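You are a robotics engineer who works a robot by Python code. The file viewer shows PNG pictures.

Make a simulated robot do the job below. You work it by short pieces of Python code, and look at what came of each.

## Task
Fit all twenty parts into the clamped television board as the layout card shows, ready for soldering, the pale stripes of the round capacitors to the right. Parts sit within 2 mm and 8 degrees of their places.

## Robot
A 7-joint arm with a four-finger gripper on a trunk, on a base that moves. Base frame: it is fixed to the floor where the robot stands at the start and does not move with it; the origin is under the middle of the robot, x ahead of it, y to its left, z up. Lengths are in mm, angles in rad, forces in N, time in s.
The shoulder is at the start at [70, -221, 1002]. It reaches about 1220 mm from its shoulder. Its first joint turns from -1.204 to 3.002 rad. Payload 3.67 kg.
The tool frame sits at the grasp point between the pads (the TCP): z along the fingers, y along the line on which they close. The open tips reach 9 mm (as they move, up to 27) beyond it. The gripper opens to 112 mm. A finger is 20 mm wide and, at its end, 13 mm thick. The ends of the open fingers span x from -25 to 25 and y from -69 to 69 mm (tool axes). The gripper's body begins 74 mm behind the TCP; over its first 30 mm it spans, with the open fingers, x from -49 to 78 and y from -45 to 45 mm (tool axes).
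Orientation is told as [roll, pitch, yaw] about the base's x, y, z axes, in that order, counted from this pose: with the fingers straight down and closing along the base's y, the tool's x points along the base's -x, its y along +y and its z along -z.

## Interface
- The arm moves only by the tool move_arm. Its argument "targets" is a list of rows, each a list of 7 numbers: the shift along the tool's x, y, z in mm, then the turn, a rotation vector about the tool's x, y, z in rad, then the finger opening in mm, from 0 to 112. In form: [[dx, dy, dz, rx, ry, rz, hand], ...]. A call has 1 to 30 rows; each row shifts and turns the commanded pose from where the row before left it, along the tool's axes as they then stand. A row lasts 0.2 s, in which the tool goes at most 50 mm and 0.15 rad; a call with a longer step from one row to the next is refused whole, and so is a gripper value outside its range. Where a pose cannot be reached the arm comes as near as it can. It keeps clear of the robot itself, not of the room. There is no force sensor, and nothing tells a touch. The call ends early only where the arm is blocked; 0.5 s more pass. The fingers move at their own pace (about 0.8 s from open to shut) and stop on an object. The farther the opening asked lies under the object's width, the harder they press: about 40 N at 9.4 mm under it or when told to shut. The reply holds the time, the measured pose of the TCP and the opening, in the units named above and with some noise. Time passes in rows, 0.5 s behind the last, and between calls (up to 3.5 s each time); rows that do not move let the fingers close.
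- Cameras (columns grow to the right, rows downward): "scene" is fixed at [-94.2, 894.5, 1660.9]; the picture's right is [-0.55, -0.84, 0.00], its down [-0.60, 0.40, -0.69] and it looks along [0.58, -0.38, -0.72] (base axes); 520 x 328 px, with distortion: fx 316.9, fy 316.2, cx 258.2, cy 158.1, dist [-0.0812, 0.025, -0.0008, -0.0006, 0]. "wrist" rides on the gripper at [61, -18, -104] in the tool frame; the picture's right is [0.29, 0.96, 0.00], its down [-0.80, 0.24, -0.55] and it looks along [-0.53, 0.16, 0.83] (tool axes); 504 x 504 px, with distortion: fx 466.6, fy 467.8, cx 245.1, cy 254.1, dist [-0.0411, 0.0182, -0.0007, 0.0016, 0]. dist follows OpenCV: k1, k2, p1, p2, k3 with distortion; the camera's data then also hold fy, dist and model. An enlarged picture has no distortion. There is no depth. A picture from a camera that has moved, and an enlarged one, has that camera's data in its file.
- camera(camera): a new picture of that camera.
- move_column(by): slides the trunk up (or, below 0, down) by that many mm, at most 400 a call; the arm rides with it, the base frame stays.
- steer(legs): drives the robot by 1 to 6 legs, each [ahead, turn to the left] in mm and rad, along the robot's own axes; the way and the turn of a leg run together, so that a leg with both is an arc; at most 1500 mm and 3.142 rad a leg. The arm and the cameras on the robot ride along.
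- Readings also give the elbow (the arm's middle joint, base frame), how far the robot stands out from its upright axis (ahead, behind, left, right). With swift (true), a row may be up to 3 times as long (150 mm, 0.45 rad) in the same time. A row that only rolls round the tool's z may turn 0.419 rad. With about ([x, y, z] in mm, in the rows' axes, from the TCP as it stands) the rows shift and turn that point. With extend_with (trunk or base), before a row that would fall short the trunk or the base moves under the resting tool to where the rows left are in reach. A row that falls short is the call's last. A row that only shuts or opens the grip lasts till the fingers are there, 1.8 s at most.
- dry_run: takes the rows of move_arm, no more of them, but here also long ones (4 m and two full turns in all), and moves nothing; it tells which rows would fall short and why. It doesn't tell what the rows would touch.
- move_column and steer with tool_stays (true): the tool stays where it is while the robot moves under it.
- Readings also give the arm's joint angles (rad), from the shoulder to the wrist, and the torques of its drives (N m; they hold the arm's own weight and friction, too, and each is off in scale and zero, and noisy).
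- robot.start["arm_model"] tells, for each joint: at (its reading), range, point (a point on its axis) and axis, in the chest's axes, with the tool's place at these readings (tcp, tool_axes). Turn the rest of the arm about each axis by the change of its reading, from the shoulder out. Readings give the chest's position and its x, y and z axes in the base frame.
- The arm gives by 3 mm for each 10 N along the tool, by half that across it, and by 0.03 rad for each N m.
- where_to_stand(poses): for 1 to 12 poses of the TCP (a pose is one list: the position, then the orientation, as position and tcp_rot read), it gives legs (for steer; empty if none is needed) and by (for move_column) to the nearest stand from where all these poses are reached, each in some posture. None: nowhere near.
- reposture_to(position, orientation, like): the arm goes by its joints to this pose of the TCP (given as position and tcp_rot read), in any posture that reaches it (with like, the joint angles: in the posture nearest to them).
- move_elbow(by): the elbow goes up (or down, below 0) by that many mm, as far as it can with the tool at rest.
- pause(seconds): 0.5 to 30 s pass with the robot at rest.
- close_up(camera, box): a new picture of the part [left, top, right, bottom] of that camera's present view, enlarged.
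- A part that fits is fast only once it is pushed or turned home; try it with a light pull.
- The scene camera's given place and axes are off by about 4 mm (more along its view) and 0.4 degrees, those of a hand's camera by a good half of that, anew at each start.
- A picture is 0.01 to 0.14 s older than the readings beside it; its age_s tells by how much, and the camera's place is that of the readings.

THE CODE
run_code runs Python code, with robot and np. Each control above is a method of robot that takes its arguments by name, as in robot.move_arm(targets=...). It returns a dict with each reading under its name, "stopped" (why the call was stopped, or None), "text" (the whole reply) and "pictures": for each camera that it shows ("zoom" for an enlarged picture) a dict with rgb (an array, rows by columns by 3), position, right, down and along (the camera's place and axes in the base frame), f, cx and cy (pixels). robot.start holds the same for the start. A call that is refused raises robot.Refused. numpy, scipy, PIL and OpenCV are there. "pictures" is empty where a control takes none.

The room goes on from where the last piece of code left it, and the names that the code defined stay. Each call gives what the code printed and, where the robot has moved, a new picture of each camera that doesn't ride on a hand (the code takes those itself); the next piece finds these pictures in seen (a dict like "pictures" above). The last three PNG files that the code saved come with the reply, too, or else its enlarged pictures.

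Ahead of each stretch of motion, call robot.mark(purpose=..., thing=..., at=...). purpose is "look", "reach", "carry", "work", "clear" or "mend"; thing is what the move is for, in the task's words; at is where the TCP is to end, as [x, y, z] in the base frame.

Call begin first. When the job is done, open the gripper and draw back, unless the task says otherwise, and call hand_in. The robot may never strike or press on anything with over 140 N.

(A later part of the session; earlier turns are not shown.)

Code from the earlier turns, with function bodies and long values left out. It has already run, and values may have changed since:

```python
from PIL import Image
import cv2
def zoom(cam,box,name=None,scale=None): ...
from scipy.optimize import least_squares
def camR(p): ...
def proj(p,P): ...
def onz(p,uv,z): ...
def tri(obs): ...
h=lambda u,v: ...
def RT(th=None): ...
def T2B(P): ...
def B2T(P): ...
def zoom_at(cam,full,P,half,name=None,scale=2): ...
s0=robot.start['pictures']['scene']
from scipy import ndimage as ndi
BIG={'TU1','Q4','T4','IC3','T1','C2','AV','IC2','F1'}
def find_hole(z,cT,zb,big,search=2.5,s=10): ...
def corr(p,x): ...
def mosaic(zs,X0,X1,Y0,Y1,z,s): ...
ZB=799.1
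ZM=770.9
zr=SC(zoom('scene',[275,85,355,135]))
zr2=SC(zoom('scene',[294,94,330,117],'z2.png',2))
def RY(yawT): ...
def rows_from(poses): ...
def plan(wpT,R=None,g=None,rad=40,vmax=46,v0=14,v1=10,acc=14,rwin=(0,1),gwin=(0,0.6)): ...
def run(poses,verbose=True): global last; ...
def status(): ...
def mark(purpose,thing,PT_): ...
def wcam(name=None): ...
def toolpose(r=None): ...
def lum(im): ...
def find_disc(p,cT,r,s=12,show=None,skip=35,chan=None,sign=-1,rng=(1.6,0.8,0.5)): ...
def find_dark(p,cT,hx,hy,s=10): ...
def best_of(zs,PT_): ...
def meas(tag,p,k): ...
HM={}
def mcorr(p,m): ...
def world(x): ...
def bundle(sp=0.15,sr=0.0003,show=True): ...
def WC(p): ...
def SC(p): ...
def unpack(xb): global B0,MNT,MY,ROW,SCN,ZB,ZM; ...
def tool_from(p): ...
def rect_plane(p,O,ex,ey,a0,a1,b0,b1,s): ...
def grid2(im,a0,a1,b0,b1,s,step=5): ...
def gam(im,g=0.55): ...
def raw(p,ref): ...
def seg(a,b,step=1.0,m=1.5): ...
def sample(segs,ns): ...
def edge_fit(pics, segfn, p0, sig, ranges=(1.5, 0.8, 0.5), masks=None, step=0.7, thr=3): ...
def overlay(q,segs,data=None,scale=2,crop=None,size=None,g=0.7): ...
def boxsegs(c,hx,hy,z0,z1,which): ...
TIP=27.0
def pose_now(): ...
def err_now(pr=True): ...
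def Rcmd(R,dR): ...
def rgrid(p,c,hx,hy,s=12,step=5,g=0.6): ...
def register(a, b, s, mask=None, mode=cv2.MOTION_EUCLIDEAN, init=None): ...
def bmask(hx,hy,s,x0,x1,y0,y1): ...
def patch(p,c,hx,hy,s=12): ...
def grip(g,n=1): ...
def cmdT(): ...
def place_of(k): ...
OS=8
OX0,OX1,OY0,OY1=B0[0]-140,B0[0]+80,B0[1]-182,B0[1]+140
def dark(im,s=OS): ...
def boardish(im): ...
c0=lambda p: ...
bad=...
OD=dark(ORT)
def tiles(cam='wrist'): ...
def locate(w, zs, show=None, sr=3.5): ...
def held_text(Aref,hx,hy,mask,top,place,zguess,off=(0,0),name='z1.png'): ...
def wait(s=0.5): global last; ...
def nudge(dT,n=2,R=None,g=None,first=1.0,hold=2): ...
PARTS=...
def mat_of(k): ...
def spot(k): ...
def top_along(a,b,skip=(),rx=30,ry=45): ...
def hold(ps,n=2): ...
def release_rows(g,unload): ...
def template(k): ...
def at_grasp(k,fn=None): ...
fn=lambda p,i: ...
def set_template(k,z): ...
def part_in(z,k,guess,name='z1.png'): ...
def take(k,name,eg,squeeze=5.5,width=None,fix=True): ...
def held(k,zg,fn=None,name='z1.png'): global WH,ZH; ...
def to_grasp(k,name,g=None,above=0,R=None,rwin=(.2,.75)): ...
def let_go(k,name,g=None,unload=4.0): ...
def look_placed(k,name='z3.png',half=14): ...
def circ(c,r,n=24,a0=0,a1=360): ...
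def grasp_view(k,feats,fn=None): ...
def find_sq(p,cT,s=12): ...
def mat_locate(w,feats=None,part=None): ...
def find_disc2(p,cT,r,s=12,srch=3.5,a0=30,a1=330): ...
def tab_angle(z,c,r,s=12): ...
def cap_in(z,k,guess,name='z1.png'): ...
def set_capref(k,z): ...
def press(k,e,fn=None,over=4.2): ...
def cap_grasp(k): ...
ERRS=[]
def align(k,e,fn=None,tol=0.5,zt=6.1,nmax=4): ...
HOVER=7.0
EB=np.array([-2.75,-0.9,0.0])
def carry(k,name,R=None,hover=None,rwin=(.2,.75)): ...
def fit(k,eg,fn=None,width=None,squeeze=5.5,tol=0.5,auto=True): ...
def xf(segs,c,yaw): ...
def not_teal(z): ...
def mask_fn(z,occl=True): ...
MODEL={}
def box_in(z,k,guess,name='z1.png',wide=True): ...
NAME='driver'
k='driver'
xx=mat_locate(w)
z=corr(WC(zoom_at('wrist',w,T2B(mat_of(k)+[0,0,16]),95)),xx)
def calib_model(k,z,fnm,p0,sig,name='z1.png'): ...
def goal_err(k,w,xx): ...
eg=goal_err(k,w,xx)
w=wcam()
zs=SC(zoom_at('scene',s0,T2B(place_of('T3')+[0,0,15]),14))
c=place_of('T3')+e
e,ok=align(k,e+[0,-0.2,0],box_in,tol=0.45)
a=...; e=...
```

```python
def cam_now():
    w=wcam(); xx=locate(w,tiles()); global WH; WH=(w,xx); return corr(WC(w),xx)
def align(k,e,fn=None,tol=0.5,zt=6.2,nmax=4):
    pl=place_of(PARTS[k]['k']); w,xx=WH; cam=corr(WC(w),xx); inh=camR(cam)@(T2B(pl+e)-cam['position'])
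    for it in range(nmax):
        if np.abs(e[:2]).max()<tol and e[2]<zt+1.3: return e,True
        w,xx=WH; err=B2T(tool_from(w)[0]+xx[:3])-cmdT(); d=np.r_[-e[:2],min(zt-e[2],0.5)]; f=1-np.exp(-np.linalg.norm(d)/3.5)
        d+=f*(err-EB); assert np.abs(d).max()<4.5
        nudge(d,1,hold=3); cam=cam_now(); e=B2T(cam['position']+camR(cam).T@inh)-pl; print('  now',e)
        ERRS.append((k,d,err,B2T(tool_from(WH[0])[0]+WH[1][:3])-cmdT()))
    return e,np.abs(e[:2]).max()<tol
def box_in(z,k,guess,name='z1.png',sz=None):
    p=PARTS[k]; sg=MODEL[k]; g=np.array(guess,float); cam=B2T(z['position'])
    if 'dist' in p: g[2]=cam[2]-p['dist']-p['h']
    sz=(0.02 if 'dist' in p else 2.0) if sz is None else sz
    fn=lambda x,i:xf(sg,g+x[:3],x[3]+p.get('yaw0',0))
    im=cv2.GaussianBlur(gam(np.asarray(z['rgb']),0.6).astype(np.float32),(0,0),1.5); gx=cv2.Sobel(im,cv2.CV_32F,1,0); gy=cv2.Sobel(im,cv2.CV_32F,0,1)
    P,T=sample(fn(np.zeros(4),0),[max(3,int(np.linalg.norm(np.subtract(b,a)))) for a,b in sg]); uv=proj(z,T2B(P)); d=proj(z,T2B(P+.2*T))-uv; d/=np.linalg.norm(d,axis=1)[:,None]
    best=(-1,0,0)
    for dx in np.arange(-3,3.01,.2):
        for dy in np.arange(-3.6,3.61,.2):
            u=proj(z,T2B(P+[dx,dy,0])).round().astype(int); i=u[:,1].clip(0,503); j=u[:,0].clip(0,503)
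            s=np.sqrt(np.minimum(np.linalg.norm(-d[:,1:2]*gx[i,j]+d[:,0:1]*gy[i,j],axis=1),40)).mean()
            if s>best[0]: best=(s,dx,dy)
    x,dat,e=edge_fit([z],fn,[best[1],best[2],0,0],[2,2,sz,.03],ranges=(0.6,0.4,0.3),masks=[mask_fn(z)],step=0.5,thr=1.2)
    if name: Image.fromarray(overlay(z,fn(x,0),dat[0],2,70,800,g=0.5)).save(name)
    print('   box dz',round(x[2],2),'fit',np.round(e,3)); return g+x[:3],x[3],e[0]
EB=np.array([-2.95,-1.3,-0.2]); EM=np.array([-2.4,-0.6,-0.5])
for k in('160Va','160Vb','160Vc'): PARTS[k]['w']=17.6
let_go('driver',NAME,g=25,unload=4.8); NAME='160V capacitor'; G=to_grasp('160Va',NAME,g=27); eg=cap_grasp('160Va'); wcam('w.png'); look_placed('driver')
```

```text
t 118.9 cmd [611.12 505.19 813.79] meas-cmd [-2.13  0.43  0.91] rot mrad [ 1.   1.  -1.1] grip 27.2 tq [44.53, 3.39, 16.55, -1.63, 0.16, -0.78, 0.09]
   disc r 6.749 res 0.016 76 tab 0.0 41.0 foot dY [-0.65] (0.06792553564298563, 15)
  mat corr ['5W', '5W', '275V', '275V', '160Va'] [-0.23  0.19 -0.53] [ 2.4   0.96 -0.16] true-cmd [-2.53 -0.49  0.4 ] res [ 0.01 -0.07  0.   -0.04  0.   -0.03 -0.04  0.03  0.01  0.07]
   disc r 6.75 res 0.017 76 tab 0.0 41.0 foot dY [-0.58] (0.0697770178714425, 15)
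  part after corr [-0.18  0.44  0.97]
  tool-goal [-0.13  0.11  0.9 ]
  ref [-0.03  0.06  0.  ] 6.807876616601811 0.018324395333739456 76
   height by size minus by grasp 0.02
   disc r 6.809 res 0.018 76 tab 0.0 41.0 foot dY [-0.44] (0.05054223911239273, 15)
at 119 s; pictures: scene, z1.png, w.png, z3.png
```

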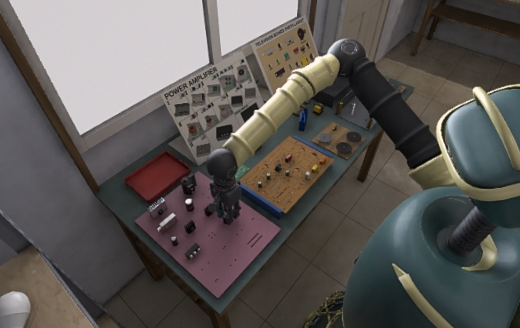

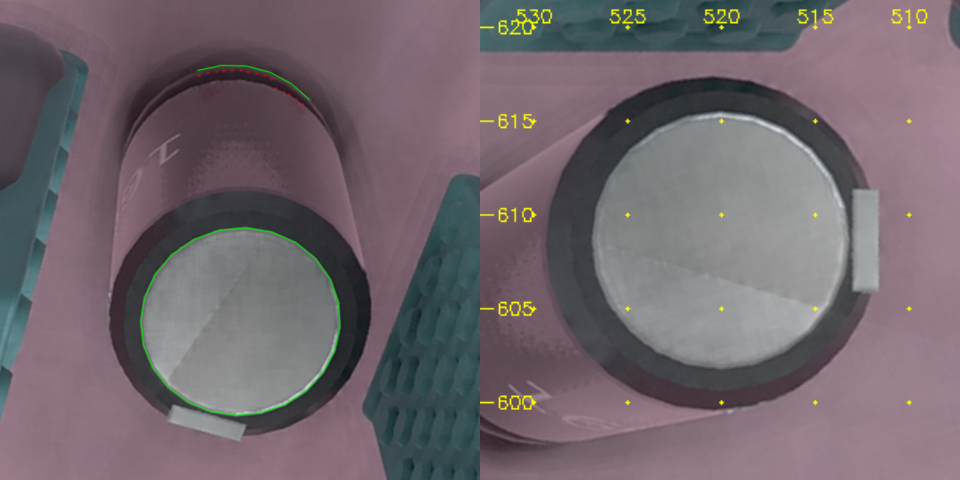

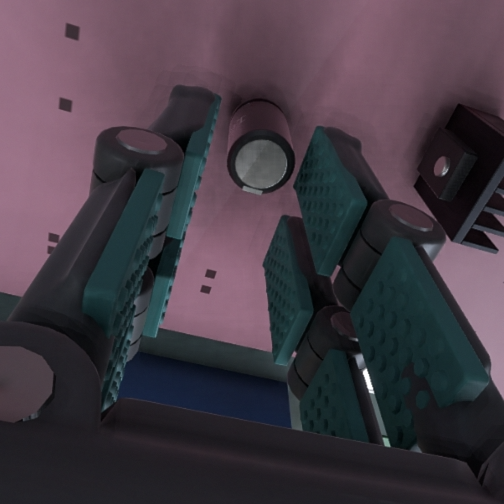

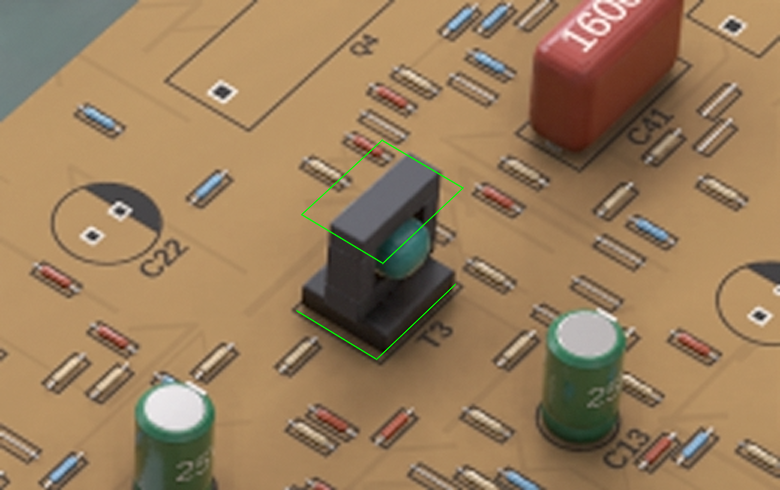

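```python
for k in('160Va','160Vb','160Vc'): PARTS[k]['w']=16.8; PARTS[k]['rref']=6.808
e,a=fit('160Va',eg,cap_in,17.5,squeeze=6)
```

```text
t 119.5 cmd [611.12 505.19 813.79] meas-cmd [-2.    0.18  0.81] rot mrad [ 1.   1.  -1.1] grip 17.9 tq [44.23, 3.43, 16.07, -2.01, 0.15, -0.67, 0.04]
t 123.0 cmd [554.12 193.97 849.77] meas-cmd [-1.8   0.08  0.73] rot mrad [ 1.  -5.  -5.1] grip 17.9 tq [34.7, -9.59, 14.76, 0.6, 0.54, -0.55, 0.03]
  located n 95 med 0.019 corr [-2.16 -0.86 -0.08] [ 2.2 -0.8  0.8] sd [0.07 0.06 0.05] [0.4 0.4 0.2]
   height by size minus by grasp 0.37
   disc r 6.807 res 0.018 71 tab 0.0 41.0 foot dY [0.05] (0.061656588826479494, 15)
  part-place [-0.12  1.27  6.58] yaw mrad 0.0 q 0.018 | in hand [-0.22 -0.17  0.09] true-cmd [-3.09 -0.05 -0.54] tilt [ 1.  -3.3 -2.1]
t 123.9 cmd [554.2  193.09 849.29] meas-cmd [-2.7  -0.05 -0.39] rot mrad [ 1.  -3.  -5.1] grip 17.9 tq [34.22, -9.4, 14.58, 0.42, 0.64, -0.63, 0.0]
  located n 93 med 0.021 corr [-0.48 -0.61  0.11] [ 1.8 -2.4  0.7] sd [0.07 0.07 0.05] [0.4 0.4 0.2]
  now [-0.11 -0.58  6.23]
t 124.8 cmd [554.26 193.72 849.22] meas-cmd [-1.69  1.19 -0.82] rot mrad [ 2.  -2.  -3.1] grip 17.9 tq [34.88, -8.78, 14.84, -0.68, 0.21, -0.66, 0.09]
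  located n 95 med 0.022 corr [ 0.66 -0.24  0.09] [ 0.8 -1.2  0.4] sd [0.07 0.07 0.05] [0.4 0.4 0.2]
  now [-0.07  0.41  5.89]
t 126.3 cmd [554.26 193.72 839.13] meas-cmd [-1.02 -0.06  4.27] rot mrad [ 5.  -2.  -1.1] grip 17.9 tq [30.98, -8.84, 11.81, 0.57, 0.11, -0.74, 0.01]
  located n 86 med 0.022 corr [-0.3  -0.79  0.24] [ 1.6 -0.4  1.2] sd [0.07 0.06 0.06] [0.4 0.5 0.2]
   height by size minus by grasp 0.19
   disc r 6.808 res 0.017 72 tab 0.3 40.0 foot dY [-0.6] (0.1301372729774249, 15)
  part-place [-0.05 -0.1  -0.31] yaw mrad 4.4 q 0.017 | in hand [-0.12 -0.24 -0.21] true-cmd [-3.07 -1.24  2.92] tilt [ 5.1 -1.8 -0.6]
PRESSED
at 126 s; pictures: scene, z1.png
```

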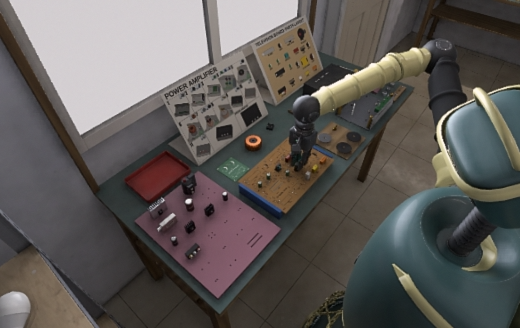

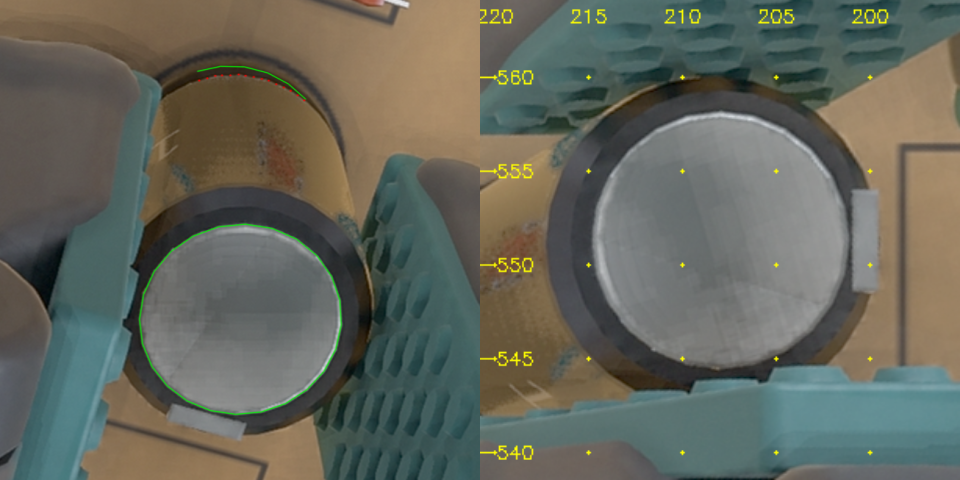

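```python
let_go('160Va',NAME,g=26); G=to_grasp('160Vb',NAME,g=26); k='160Vb'; eg=cap_grasp(k); wcam('w.png'); look_placed('160Va')
```

```text
t 130.7 cmd [675.97 440.19 813.79] meas-cmd [-1.43 -0.32  1.11] rot mrad [ 3.   2.  -1.1] grip 26.1 tq [47.67, 1.5, 16.59, -1.49, 0.1, -0.73, 0.1]
   disc r 6.809 res 0.017 76 tab 0.0 41.0 foot dY [-0.78] (0.14044158024135053, 15)
  mat corr ['5W', '5W', 'transformer', 'transformer', '160Vb'] [-1.77  0.19 -1.79] [ 1.17 -0.31  0.41] true-cmd [-2.51 -0.98 -0.51] res [ 0.02 -0.03  0.03  0.01 -0.01 -0.02  0.01 -0.05 -0.06  0.1 ]
   disc r 6.81 res 0.017 76 tab 0.0 41.0 foot dY [-0.74] (0.16612153131139418, 15)
  part after corr [ 0.04  0.05 -0.14]
  tool-goal [-0.11 -0.38 -0.01]
  ref [0.02 0.11 0.  ] 6.798502843068749 0.01936094054765351 76
   height by size minus by grasp 0.01
   disc r 6.8 res 0.015 76 tab 0.0 41.0 foot dY [-0.76] (0.1541094493610305, 15)
at 131 s; pictures: scene, z1.png, w.png, z3.png
```

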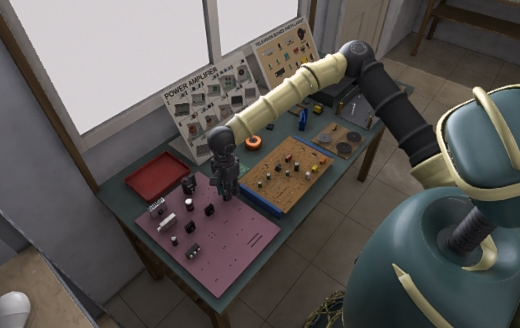

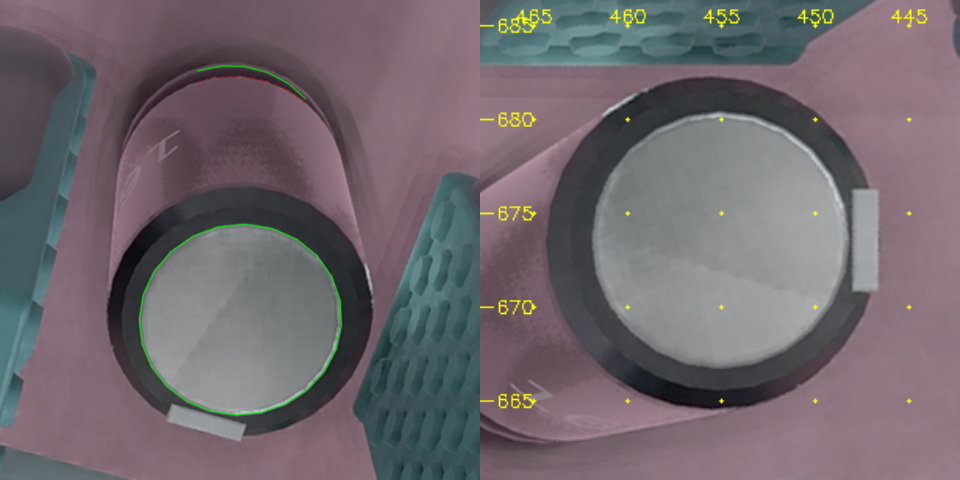

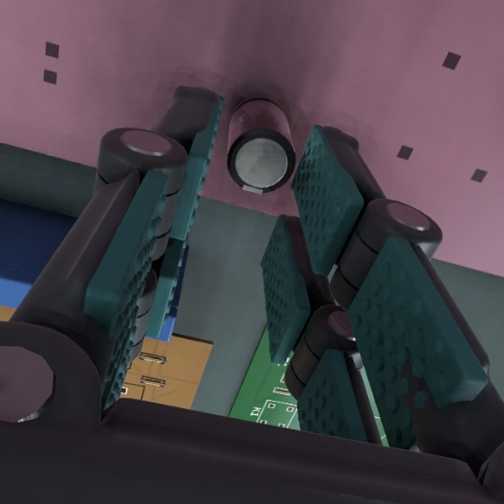

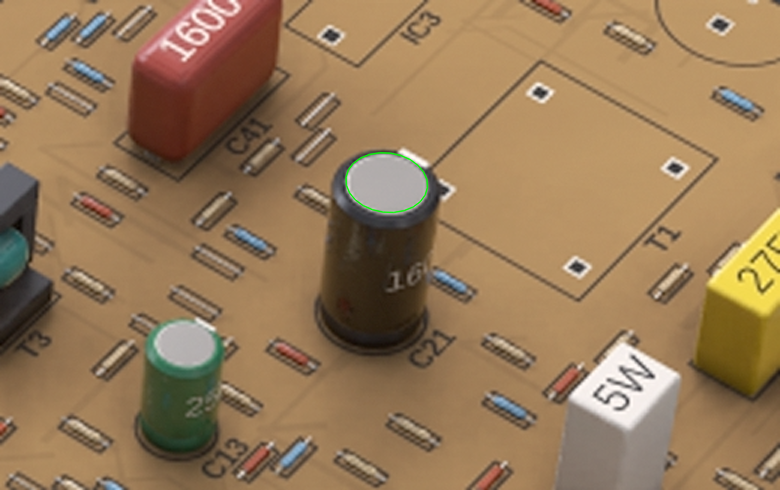

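```python
e,a=fit('160Vb',eg,cap_in,17.5,squeeze=6,tol=0.55)
```

```text
t 131.7 cmd [675.97 440.19 813.79] meas-cmd [-1.75 -0.01  0.91] rot mrad [ 4.   2.  -1.1] grip 18.3 tq [46.88, 2.0, 16.54, -1.83, 0.12, -0.67, 0.07]
t 134.4 cmd [652.12 251.48 848.86] meas-cmd [-1.82  0.73  1.24] rot mrad [-3.  -3.  -1.1] grip 18.3 tq [41.62, -5.78, 16.54, -1.47, 0.24, -0.82, 0.04]
  located n 40 med 0.031 corr [ 0.06 -0.36  0.46] [ 3.1 -3.5 -0.2] sd [0.14 0.13 0.12] [0.9 0.8 0.3]
   height by size minus by grasp 0.48
   disc r 6.8 res 0.02 72 tab 0.0 41.0 foot dY [-0.09] (0.02824594467438902, 15)
  part-place [0.04 0.58 6.38] yaw mrad 0.0 q 0.02 | in hand [-0.45  0.3   0.32] true-cmd [-3.16 -0.27 -0.5 ] tilt [-0.6 -2.  -0.3]
t 135.4 cmd [652.05 251.06 848.64] meas-cmd [-2.27 -0.26 -0.54] rot mrad [-1.  -3.  -1.1] grip 18.3 tq [42.16, -5.19, 16.36, -1.68, 0.18, -0.83, 0.12]
  located n 36 med 0.026 corr [-0.51 -0.52 -1.07] [-1.2 -2.8  1. ] sd [0.16 0.13 0.13] [1.  0.9 0.3]
  now [ 0.04 -0.7   5.81]
t 136.3 cmd [651.98 251.9  848.85] meas-cmd [-1.02 -0.62  0.25] rot mrad [-1.  -5.  -1.1] grip 18.3 tq [41.24, -4.94, 16.14, -0.4, 0.55, -0.62, 0.08]
  located n 43 med 0.035 corr [-1.34  0.22 -0.07] [ 1.2 -2.3  1.3] sd [0.15 0.13 0.12] [0.9 0.9 0.3]
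  now [-0.02 -0.12  6.71]
t 138.0 cmd [651.98 251.9  837.94] meas-cmd [-1.76  0.03  4.26] rot mrad [ 2.  -8.  -3.1] grip 18.3 tq [36.04, -7.57, 13.59, 1.27, 1.02, -0.99, 0.0]
  located n 35 med 0.031 corr [-1.15  0.08 -0.06] [ 3.  -2.9  2. ] sd [0.13 0.13 0.12] [0.9 0.8 0.3]
   height by size minus by grasp 0.65
   disc r 6.8 res 0.017 75 tab 0.0 41.0 foot dY [0.26] (0.03388196435818094, 15)
  part-place [-0.15  0.3  -0.34] yaw mrad 0.0 q 0.017 | in hand [-0.58  0.25  0.29] true-cmd [-3.34 -1.02  3.67] tilt [ 1.3 -6.5 -1.6]
PRESSED
at 138 s; pictures: scene, z1.png
```

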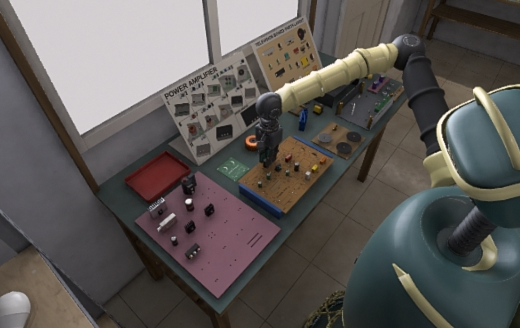

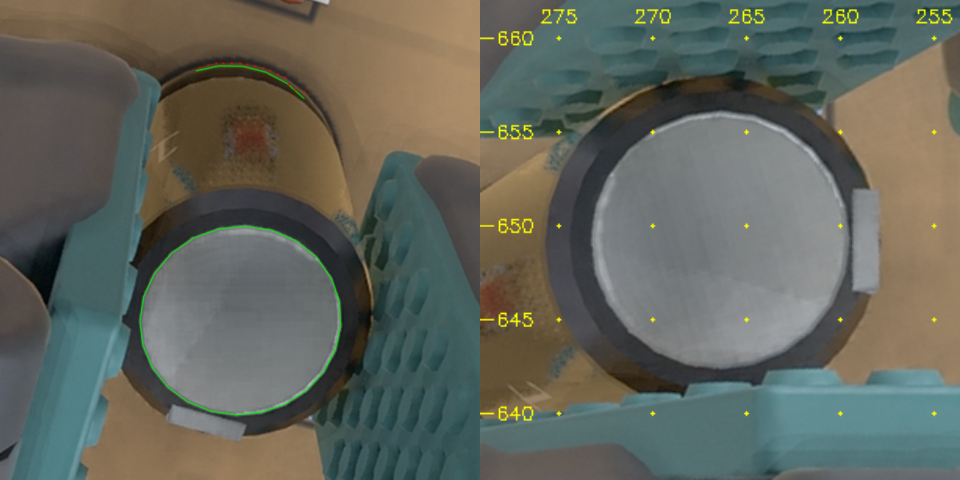

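```python
let_go('160Vb',NAME,g=26); G=to_grasp('160Vc',NAME,g=26); k='160Vc'; eg=cap_grasp(k); wcam('w.png'); look_placed('160Vb')
```

```text
t 142.7 cmd [675.97 665.19 813.79] meas-cmd [-0.58 -0.13  2.81] rot mrad [-2.  -3.  -1.1] grip 26.2 tq [47.65, 7.51, 16.02, -3.4, 0.16, -0.71, 0.1]
   disc r 6.809 res 0.02 76 tab -0.3 40.0 foot dY [-0.79] (0.12052930677091692, 15)
  mat corr ['driver', '160Vc'] [-1.01  0.27 -1.24] [-0.17  0.1   1.04] true-cmd [-1.23 -0.85  0.28] res [ 0.02  0.02 -0.02 -0.02]
   disc r 6.809 res 0.02 76 tab -0.3 40.0 foot dY [-0.79] (0.12621627192737278, 15)
  part after corr [ 0.12 -0.28 -0.67]
  tool-goal [ 1.17 -0.25  0.78]
  ref [ 0.02 -0.02  0.  ] 6.76877431725126 0.019087964527885266 76
   height by size minus by grasp -0.03
   disc r 6.768 res 0.019 76 tab -0.3 40.0 foot dY [-0.27] (0.06862419433478238, 15)
at 143 s; pictures: scene, z1.png, w.png, z3.png
```

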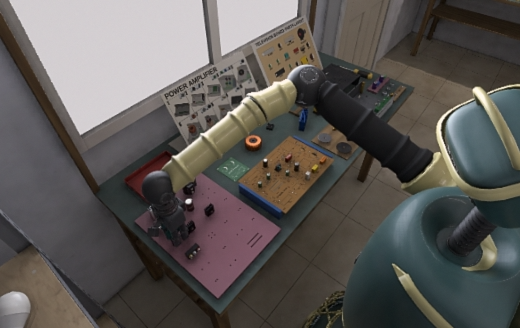

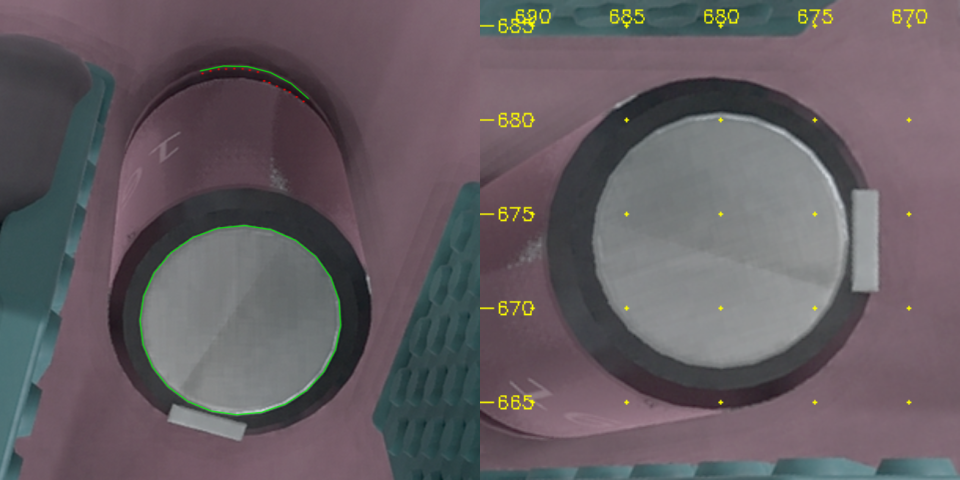

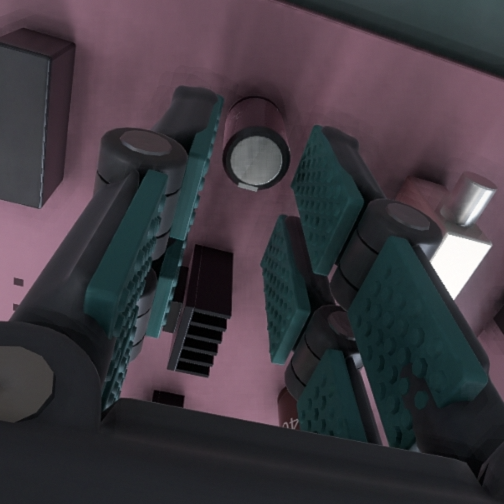

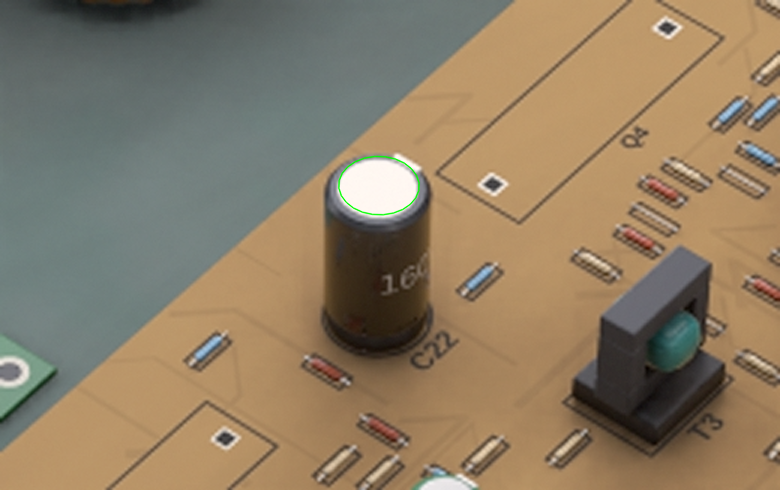

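```python
PARTS[k]['rref']=6.803; PARTS[k]['dist']+=0.55; eg=eg+[-0.09,0.22,0.55]
e,a=fit(k,eg,cap_in,17.5,squeeze=6,tol=0.55)
```

```text
t 144.0 cmd [675.11 665.19 813.79] meas-cmd [-0.75 -0.77  1.31] rot mrad [-0.  -3.  -4.1] grip 18.2 tq [46.85, 7.74, 16.16, -2.52, 0.12, -0.8, 0.02]
t 148.7 cmd [598.12  93.83 850.19] meas-cmd [-1.4  -1.15  1.51] rot mrad [ 0.  -3.  -1.1] grip 18.2 tq [34.77, -12.33, 16.91, -1.16, -0.04, -1.04, 0.02]
  located n 39 med 0.043 corr [-0.3  -2.03  0.  ] [5.7 0.8 1. ] sd [0.28 0.4  0.13] [2.6 1.8 0.4]
   height by size minus by grasp -0.21
   disc r 6.805 res 0.018 72 tab 0.0 40.0 foot dY [0.11] (0.023591574669428548, 15)
  part-place [0.16 0.63 7.41] yaw mrad 0.0 q 0.018 | in hand [ 0.05 -1.41 -0.01] true-cmd [-2.53 -1.93  0.2 ] tilt [ 2.7  0.5 -0.3]
at 149 s; pictures: scene, z1.png
```

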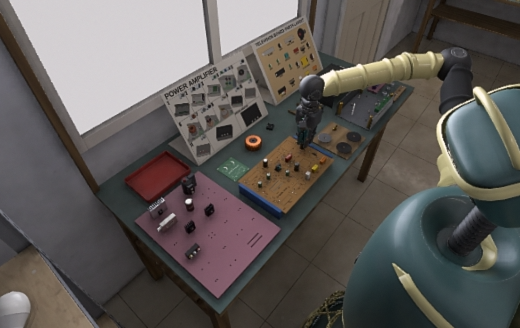

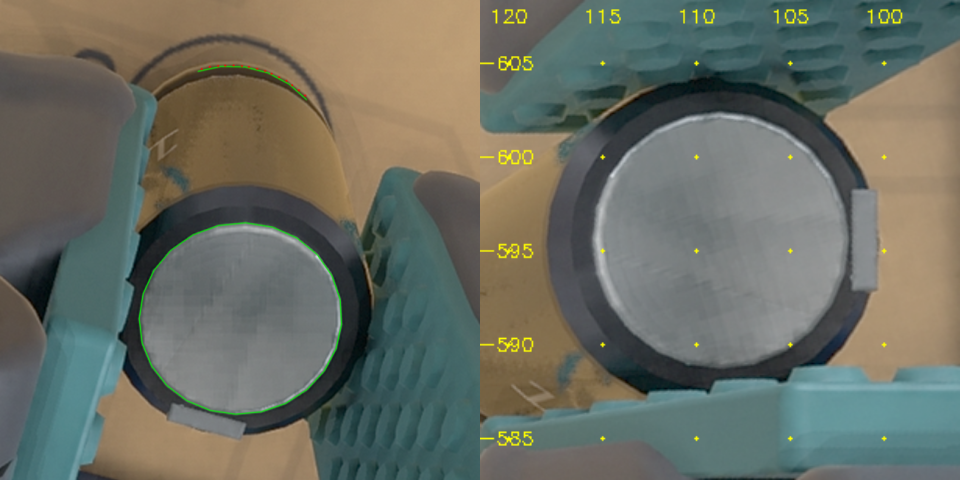

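```python
w,xx=WH; ts=tiles(); im=mosaic([corr(WC(z),xx) for z in ts],OX0,OX1,OY0,OY1,ZB,OS)
for j in HM:
    c=np.r_[B0+HM[j],ZB]; uv=proj(corr(WC(w),xx),T2B(c))[0]; kk=j.split('_')[0]
    if kk in('IC3','T4','C2','T1','Q4') and 10<uv[0]<494 and 10<uv[1]<400:
        q,sc=find_hole(corr(WC(zoom_at('wrist',w,T2B(c),42)),xx),c,ZB,kk in BIG)
        if sc>0.6: print(j,q-c,round(sc,2))
Image.fromarray(cv2.resize(im[:1300,1500:],None,fx=.8,fy=.8,interpolation=cv2.INTER_AREA)).save('z2.png')
zs=SC(zoom_at('scene',s0,T2B(place_of('C23')+[0,0,15]),12)); c=place_of('C23')+e
Image.fromarray(overlay(zs,circ(c,8.4,8,60,200)+circ(c+[0,0,32.2],6.8),None,2,g=0.6)).save('z3.png')
```

```text
T4_0 [-0.03 -0.04  0.  ] 0.89
T4_1 [-0.03 -0.01  0.  ] 0.88
T4_2 [-0.05 -0.02  0.  ] 0.88
T4_3 [-0.06  0.01  0.  ] 0.88
IC3_1 [-0.01 -0.06  0.  ] 0.88
C2_0 [-0.02 -0.11  0.  ] 0.88
C2_1 [-0.01 -0.08  0.  ] 0.83
at 149 s; pictures: z2.png, z3.png
```

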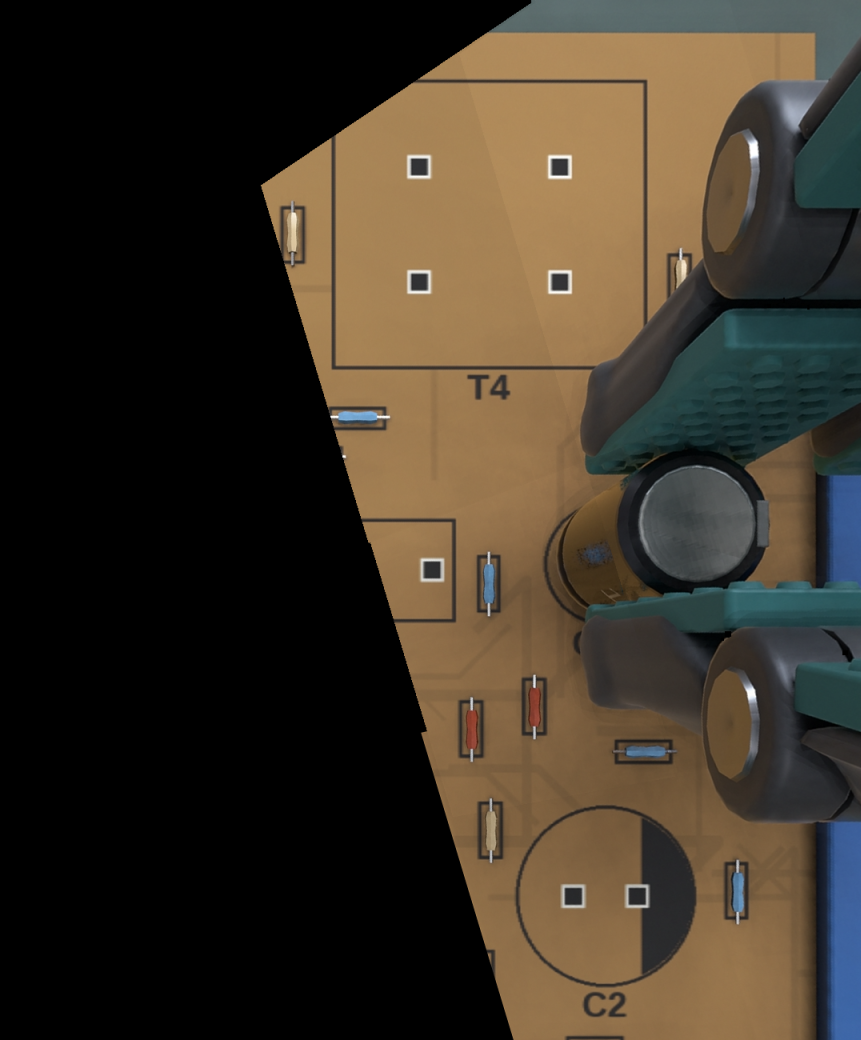

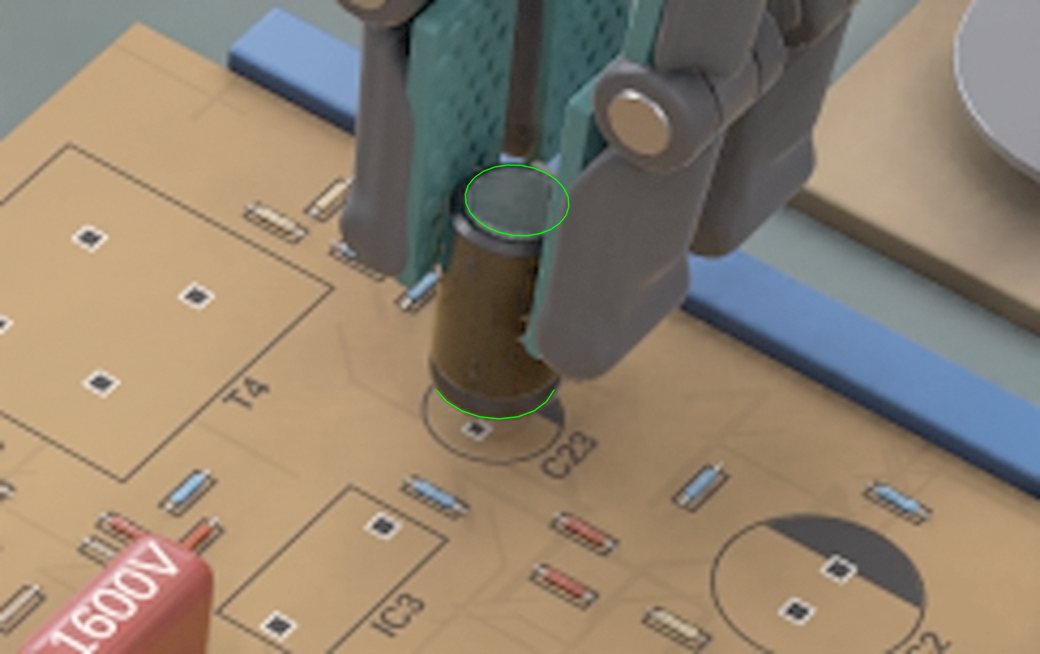

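```python
okb=cv2.erode(cv2.morphologyEx(boardish(im).astype(np.uint8),cv2.MORPH_CLOSE,np.ones((45,45),np.uint8)),np.ones((21,21),np.uint8))>0
okb[int((OX1-615)*OS):,int((OY1-100)*OS):]=False
OD=np.where(okb&bad,dark(im),OD)
e,ok=align(k,e,cap_in,tol=0.5)
if ok: e,a=press(k,e,cap_in); print('PRESSED')
```

```text
t 149.6 cmd [598.09  92.99 849.11] meas-cmd [-1.3  -0.44  0.29] rot mrad [ 3.  -1.  -1.1] grip 18.2 tq [33.9, -10.96, 16.05, -0.25, -0.05, -0.65, 0.11]
  located n 41 med 0.035 corr [-0.36 -0.56 -0.38] [3.2 0.1 1.4] sd [0.21 0.34 0.11] [2.2 1.3 0.3]
  now [0.12 0.06 6.06]
t 151.1 cmd [598.09  92.99 838.85] meas-cmd [-1.77 -0.61  5.05] rot mrad [ 8.  -6.  -2.2] grip 18.2 tq [28.1, -10.81, 11.44, 0.88, 0.17, -0.07, 0.06]
  located n 38 med 0.035 corr [-0.42 -0.3  -0.62] [ 4.8 -0.3  1.7] sd [0.22 0.35 0.11] [2.3 1.4 0.3]
   height by size minus by grasp -0.41
   disc r 6.802 res 0.018 75 tab 0.3 40.0 foot dY [-0.47] (0.15449174100920557, 15)
  part-place [-0.11 -0.15  0.28] yaw mrad 4.4 q 0.018 | in hand [-0.13 -1.47 -0.39] true-cmd [-2.95 -1.93  4.03] tilt [ 9.3 -4.3 -0. ]
PRESSED
at 151 s; pictures: scene, z1.png
```

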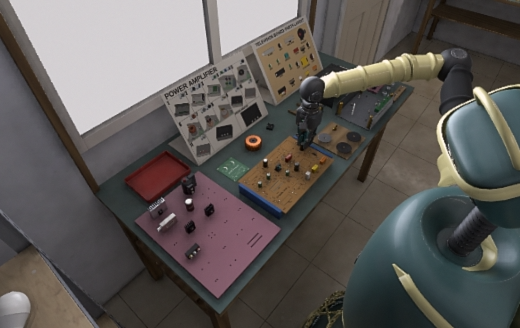

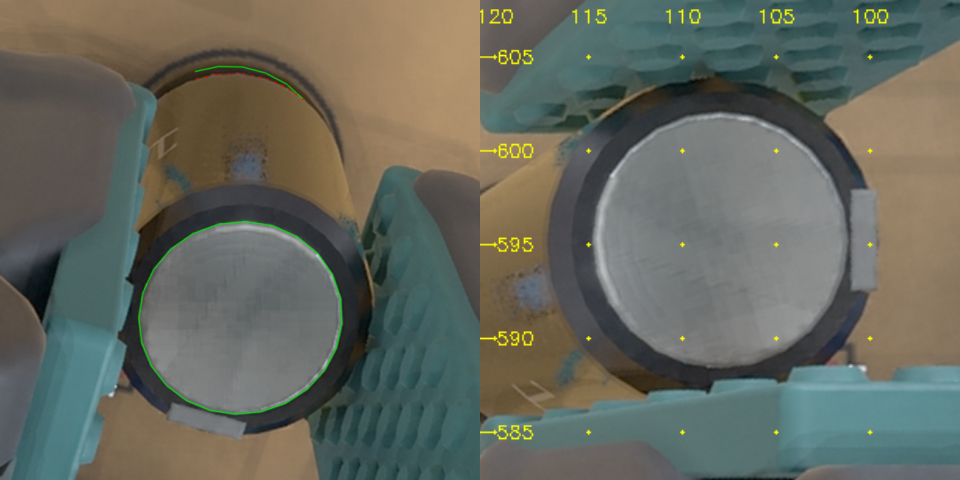

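```python
ZT=ZM-12
zr2=SC(raw(zr2,s0)); zr=SC(raw(zr,s0))
def chip_segs(c,yaw,hx=26,hy=6.9,h=10.3): return xf(boxsegs((0,0),hx,hy,0,h,'tf tb tl tr'),np.r_[c[:2],ZT],yaw)
fn=lambda p,i:chip_segs(p[:2],p[2],p[3],p[4])
p,d,e=edge_fit([zr2],fn,[786.5,-200.7,-0.085,26,6.9],[3,3,.1,1,.5],ranges=(2,1.2,.8)); print(p,e); CH=p
sg=fn(p,0)+xf([((-25,7.5,0),(25,7.5,0))],np.r_[p[:2],ZT],p[2])
fnT=lambda p,i:xf(boxsegs((0,0),p[3],p[4],0,p[5],'tf tb tl tr')+boxsegs((0,0),p[6],p[7],5.5,9.5,'tl bl bf'),np.r_[p[:2],ZT],p[2])
pT,d,e=edge_fit([zr2],fnT,[698.5,-178.5,0,21,7,46,19,18],[3,3,.1,1,1,2,1,1],ranges=(2.5,1.2,.8)); print(pT,e)
Image.fromarray(overlay(zr2,sg+fnT(pT,0),None,2,g=0.5)).save('z1.png')
zb_=SC(zoom('scene',[245,15,375,125]))
def pick(z,u,v,zz): return B2T(onz(z,[u,v],zz)[0])
box=lambda x0,x1,y,hh:[((x0,y,ZT),(x1,y,ZT)),((x0,y,ZT+hh),(x1,y,ZT+hh)),((x0,y,ZT),(x0,y,ZT+hh)),((x1,y,ZT),(x1,y,ZT+hh))]
card=[((873,-85,ZT),(873,-400,ZT)),((873,-85,ZT),(873+90,-85,ZT+240))]
Image.fromarray(overlay(zb_,box(661,830,-245,55)+card,None,2,g=0.6)).save('z2.png')
```

```text
[ 785.36 -201.39   -0.09   25.85    6.68] (0.022027233689742055, 186)
[ 697.43 -178.18    0.02   20.94    7.63   43.48   18.18   17.95] (0.08043457336552814, 287)
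at 151 s; pictures: z1.png, z2.png
```

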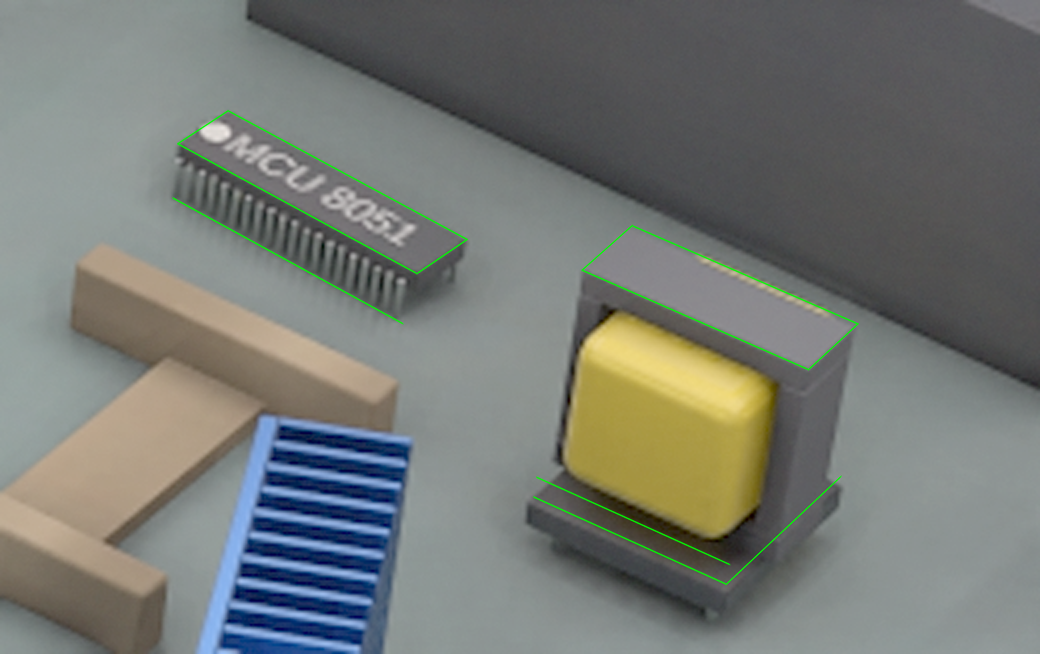

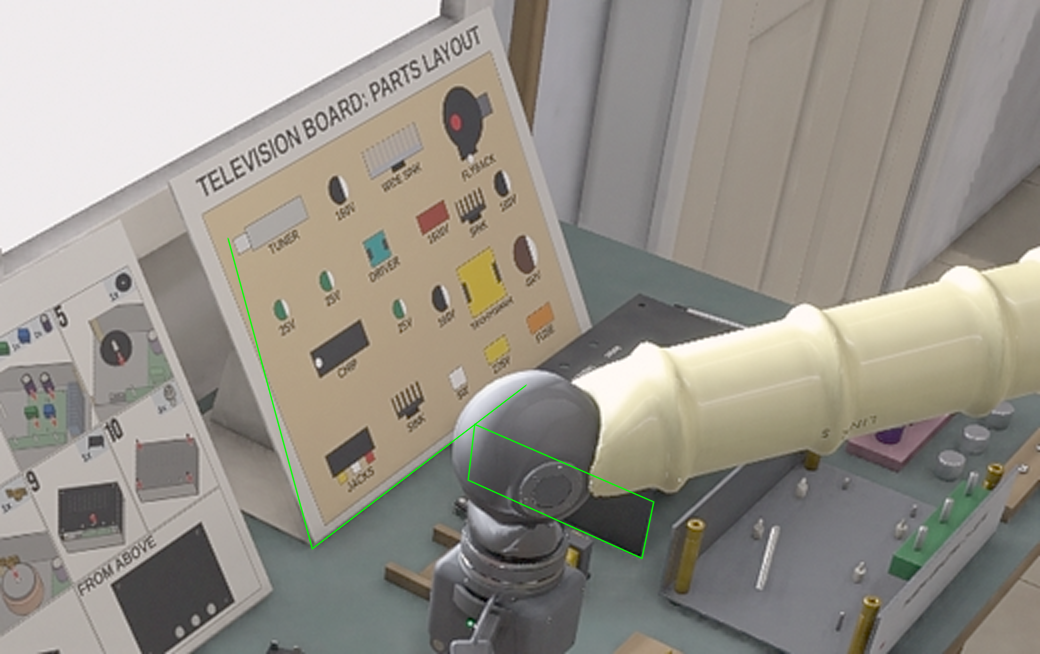

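```python
let_go('160Vc',NAME,g=26); NAME='chip'
RCH=Rcmd(RY(-np.pi+CH[2]),np.array([0.001,-0.001,-0.002])); EC=np.array([-3.3,-2.0,-0.3])
c=cmdT(); G=np.array([CH[0],CH[1],ZT+62+TIP]); D=G-EC
ps=hold(plan([[c[0],c[1],888],[D[0],D[1],888],D],RCH,23,rad=16,v0=10,v1=5,acc=13,rwin=(.15,.88),gwin=(.3,.6)),3)
print(len(ps),robot.dry_run(targets=rows_from(ps))['text'])
mark('reach','chip',[CH[0],CH[1],ZT+6+TIP]); r=run(ps); print(r['joint angles'],B2T(r['elbow']))
wC=wcam('w.png'); zC=zoom_at('wrist',wC,T2B([CH[0],CH[1],ZT+10]),85,'z1.png'); zsC=zoom_at('scene',s0,T2B([CH[0],CH[1],ZT+40]),28,'z2.png')
```

```text
20 every row is in reach
t 156.2 cmd [ 788.66 -199.39  848.59] meas-cmd [-2.26 -0.29  0.11] rot mrad [-1.2 -2.8 -1. ] grip 22.6 tq [44.63, -13.31, 16.4, -1.41, 0.13, -0.72, 0.05]
[2.026, 0.96, 0.97, 1.306, 1.874, 1.433, 0.234] [ 310.   -232.14 1123.9 ]
at 156 s; pictures: scene, w.png, z1.png, z2.png
```

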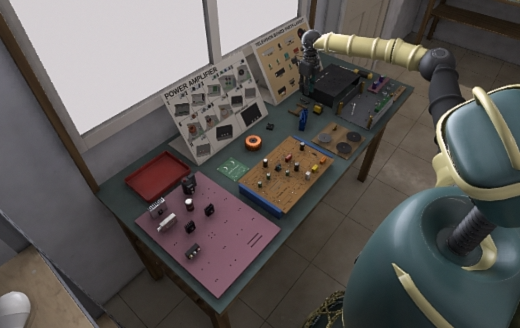

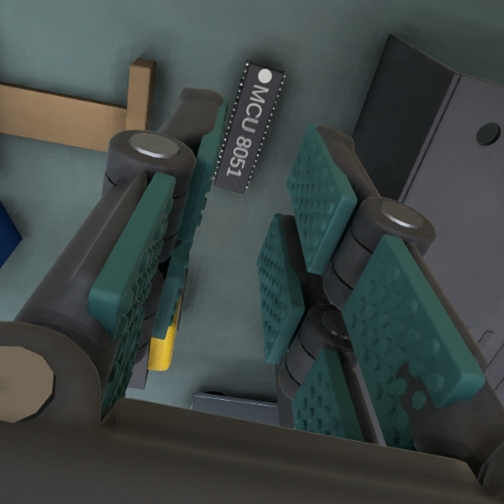

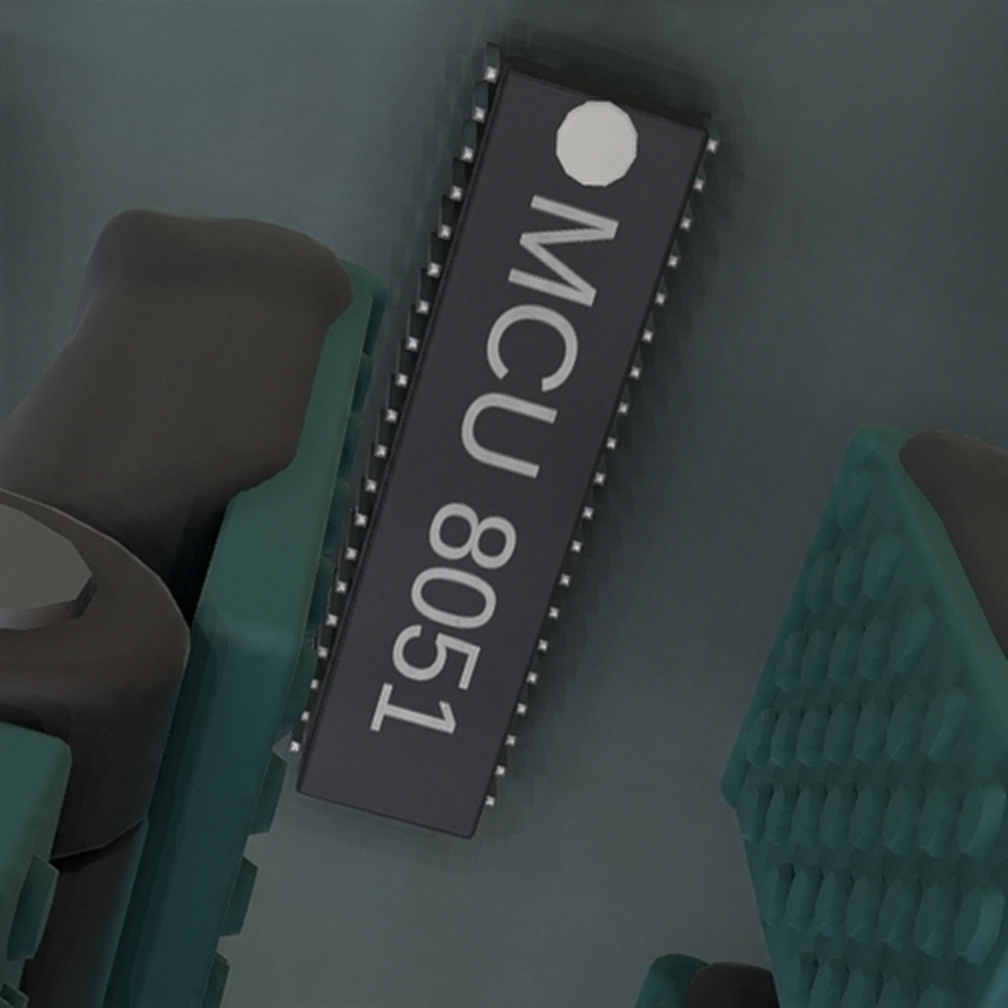

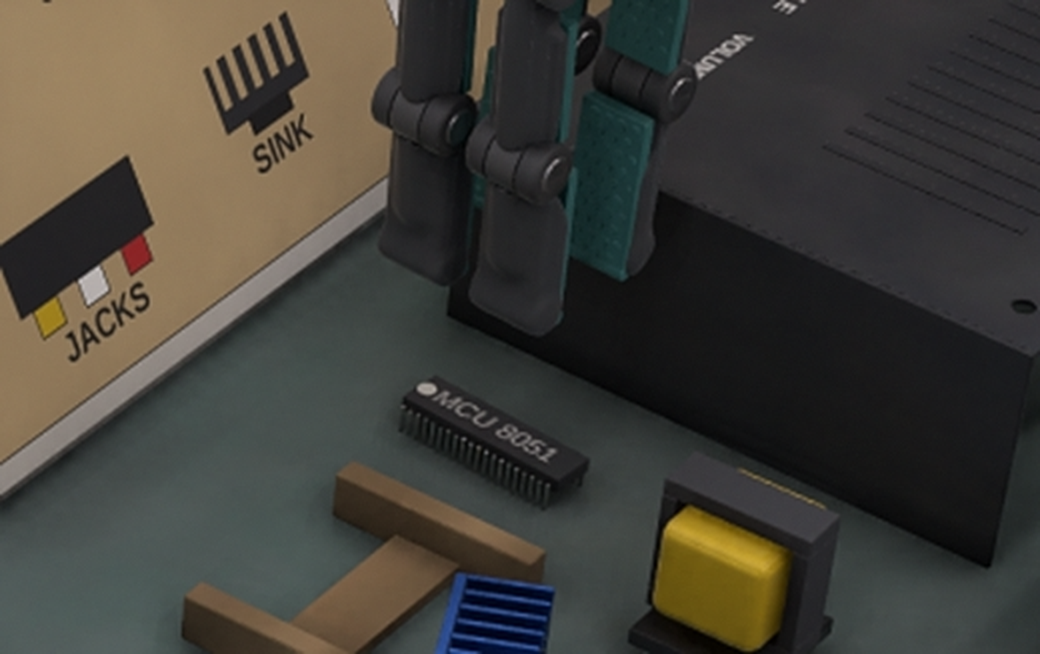

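```python
def blob(z,uv,r=4):
    g=lum(np.asarray(z['rgb'])); u,v=np.round(uv).astype(int); 
    if min(u,v)<r+1 or max(u,v)>502-r: return None
    p=g[v-r:v+r+1,u-r:u+r+1]; lo=np.median(p); hi=p.max()
    if hi-lo<25: return None
    w=np.clip(p-(lo+0.35*(hi-lo)),0,None); c=ndi.center_of_mass(w); return np.array([u-r+c[1],v-r+c[0]])
zc=WC(zC); ends=np.array([h(491,73),h(295,747),h(712,146),h(490,801)])
Hm=cv2.getPerspectiveTransform(np.float32([[0,1],[19,1],[0,-1],[19,-1]]),np.float32(ends)); ids=np.float32([[i,s] for s in(1,-1) for i in range(20)])
uv=np.array([blob(zc,u) for u in cv2.perspectiveTransform(ids[None],Hm)[0]])
def pins3(p,pitch,half): return xf0(np.c_[(9.5-ids[:,0])*pitch,ids[:,1]*half,0*ids[:,0]],p)
def xf0(P,p): return np.asarray(P,float)@RT(p[3]).T+p[:3]
so=least_squares(lambda p:(proj(zc,T2B(pins3(p,p[4],7.5)))-uv).ravel(),[785,-201,767,-.09,2.54]); print(so.x,so.x[3:].round(4).tolist(),np.sqrt((so.fun**2).mean()))
for pitch in(2.5,2.54):
    s2=least_squares(lambda p:(proj(zc,T2B(pins3(p,pitch,p[4])))-uv).ravel(),[785,-201,767,-.09,7.5]); print(pitch,s2.x)
q,r_,e_,n=find_disc2(zc,[807,-203,ZT+10.3],2.6,a0=0,a1=356); print('dot wrist',q,r_)
zs_=SC(zsC); zs2=SC(zoom_at('scene',s0,T2B([CH[0],CH[1],ZT+8]),14))
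gS=lum(np.asarray(zs2['rgb'])); u0=proj(zs2,T2B(q))[0]; ub=blob(zs2,u0,12); X,e_=tri([(zc,proj(zc,T2B(q))[0]),(zs2,ub)]); print('dot',B2T(X),e_,ZT)
cc=so.x; fn=lambda p,i:xf(boxsegs((p[0],p[1]),p[2],p[3],0,p[4],'tf tb tl tr'),np.r_[cc[:2],ZT],cc[3])
p,d,e_=edge_fit([zc,zs2],fn,[0,0,26,6.8,10.3],[1,1,1,1,2],ranges=(1,.6,.4)); print(p,e_)
Image.fromarray(overlay(zs2,fn(p,0)+[(a,a-[0,0,a[2]-ZT]) for a in pins3(cc,cc[4],7.5)[[0,10,19]]],None,2,g=0.5)).save('z1.png')
print(B2T(tool_from(wC)[0]))
```

```text
[ 785.33 -200.66  765.66   -0.09    2.56] [-0.0929, 2.5649] 0.12194942575091146
2.5 [ 786.88 -200.3   770.37   -0.09    7.31]
2.54 [ 785.92 -200.52  767.47   -0.09    7.43]
dot wrist [ 808.33 -202.67  769.59] 2.5893423176271155
dot [ 808.24 -202.8   770.29] [0.3, 0.3] 759.2899326257922
[-0.87  0.58 25.93  6.72 11.4 ] (0.03678227033069166, 347)
[ 785.6  -199.2   847.74]
at 156 s; pictures: z1.png
```

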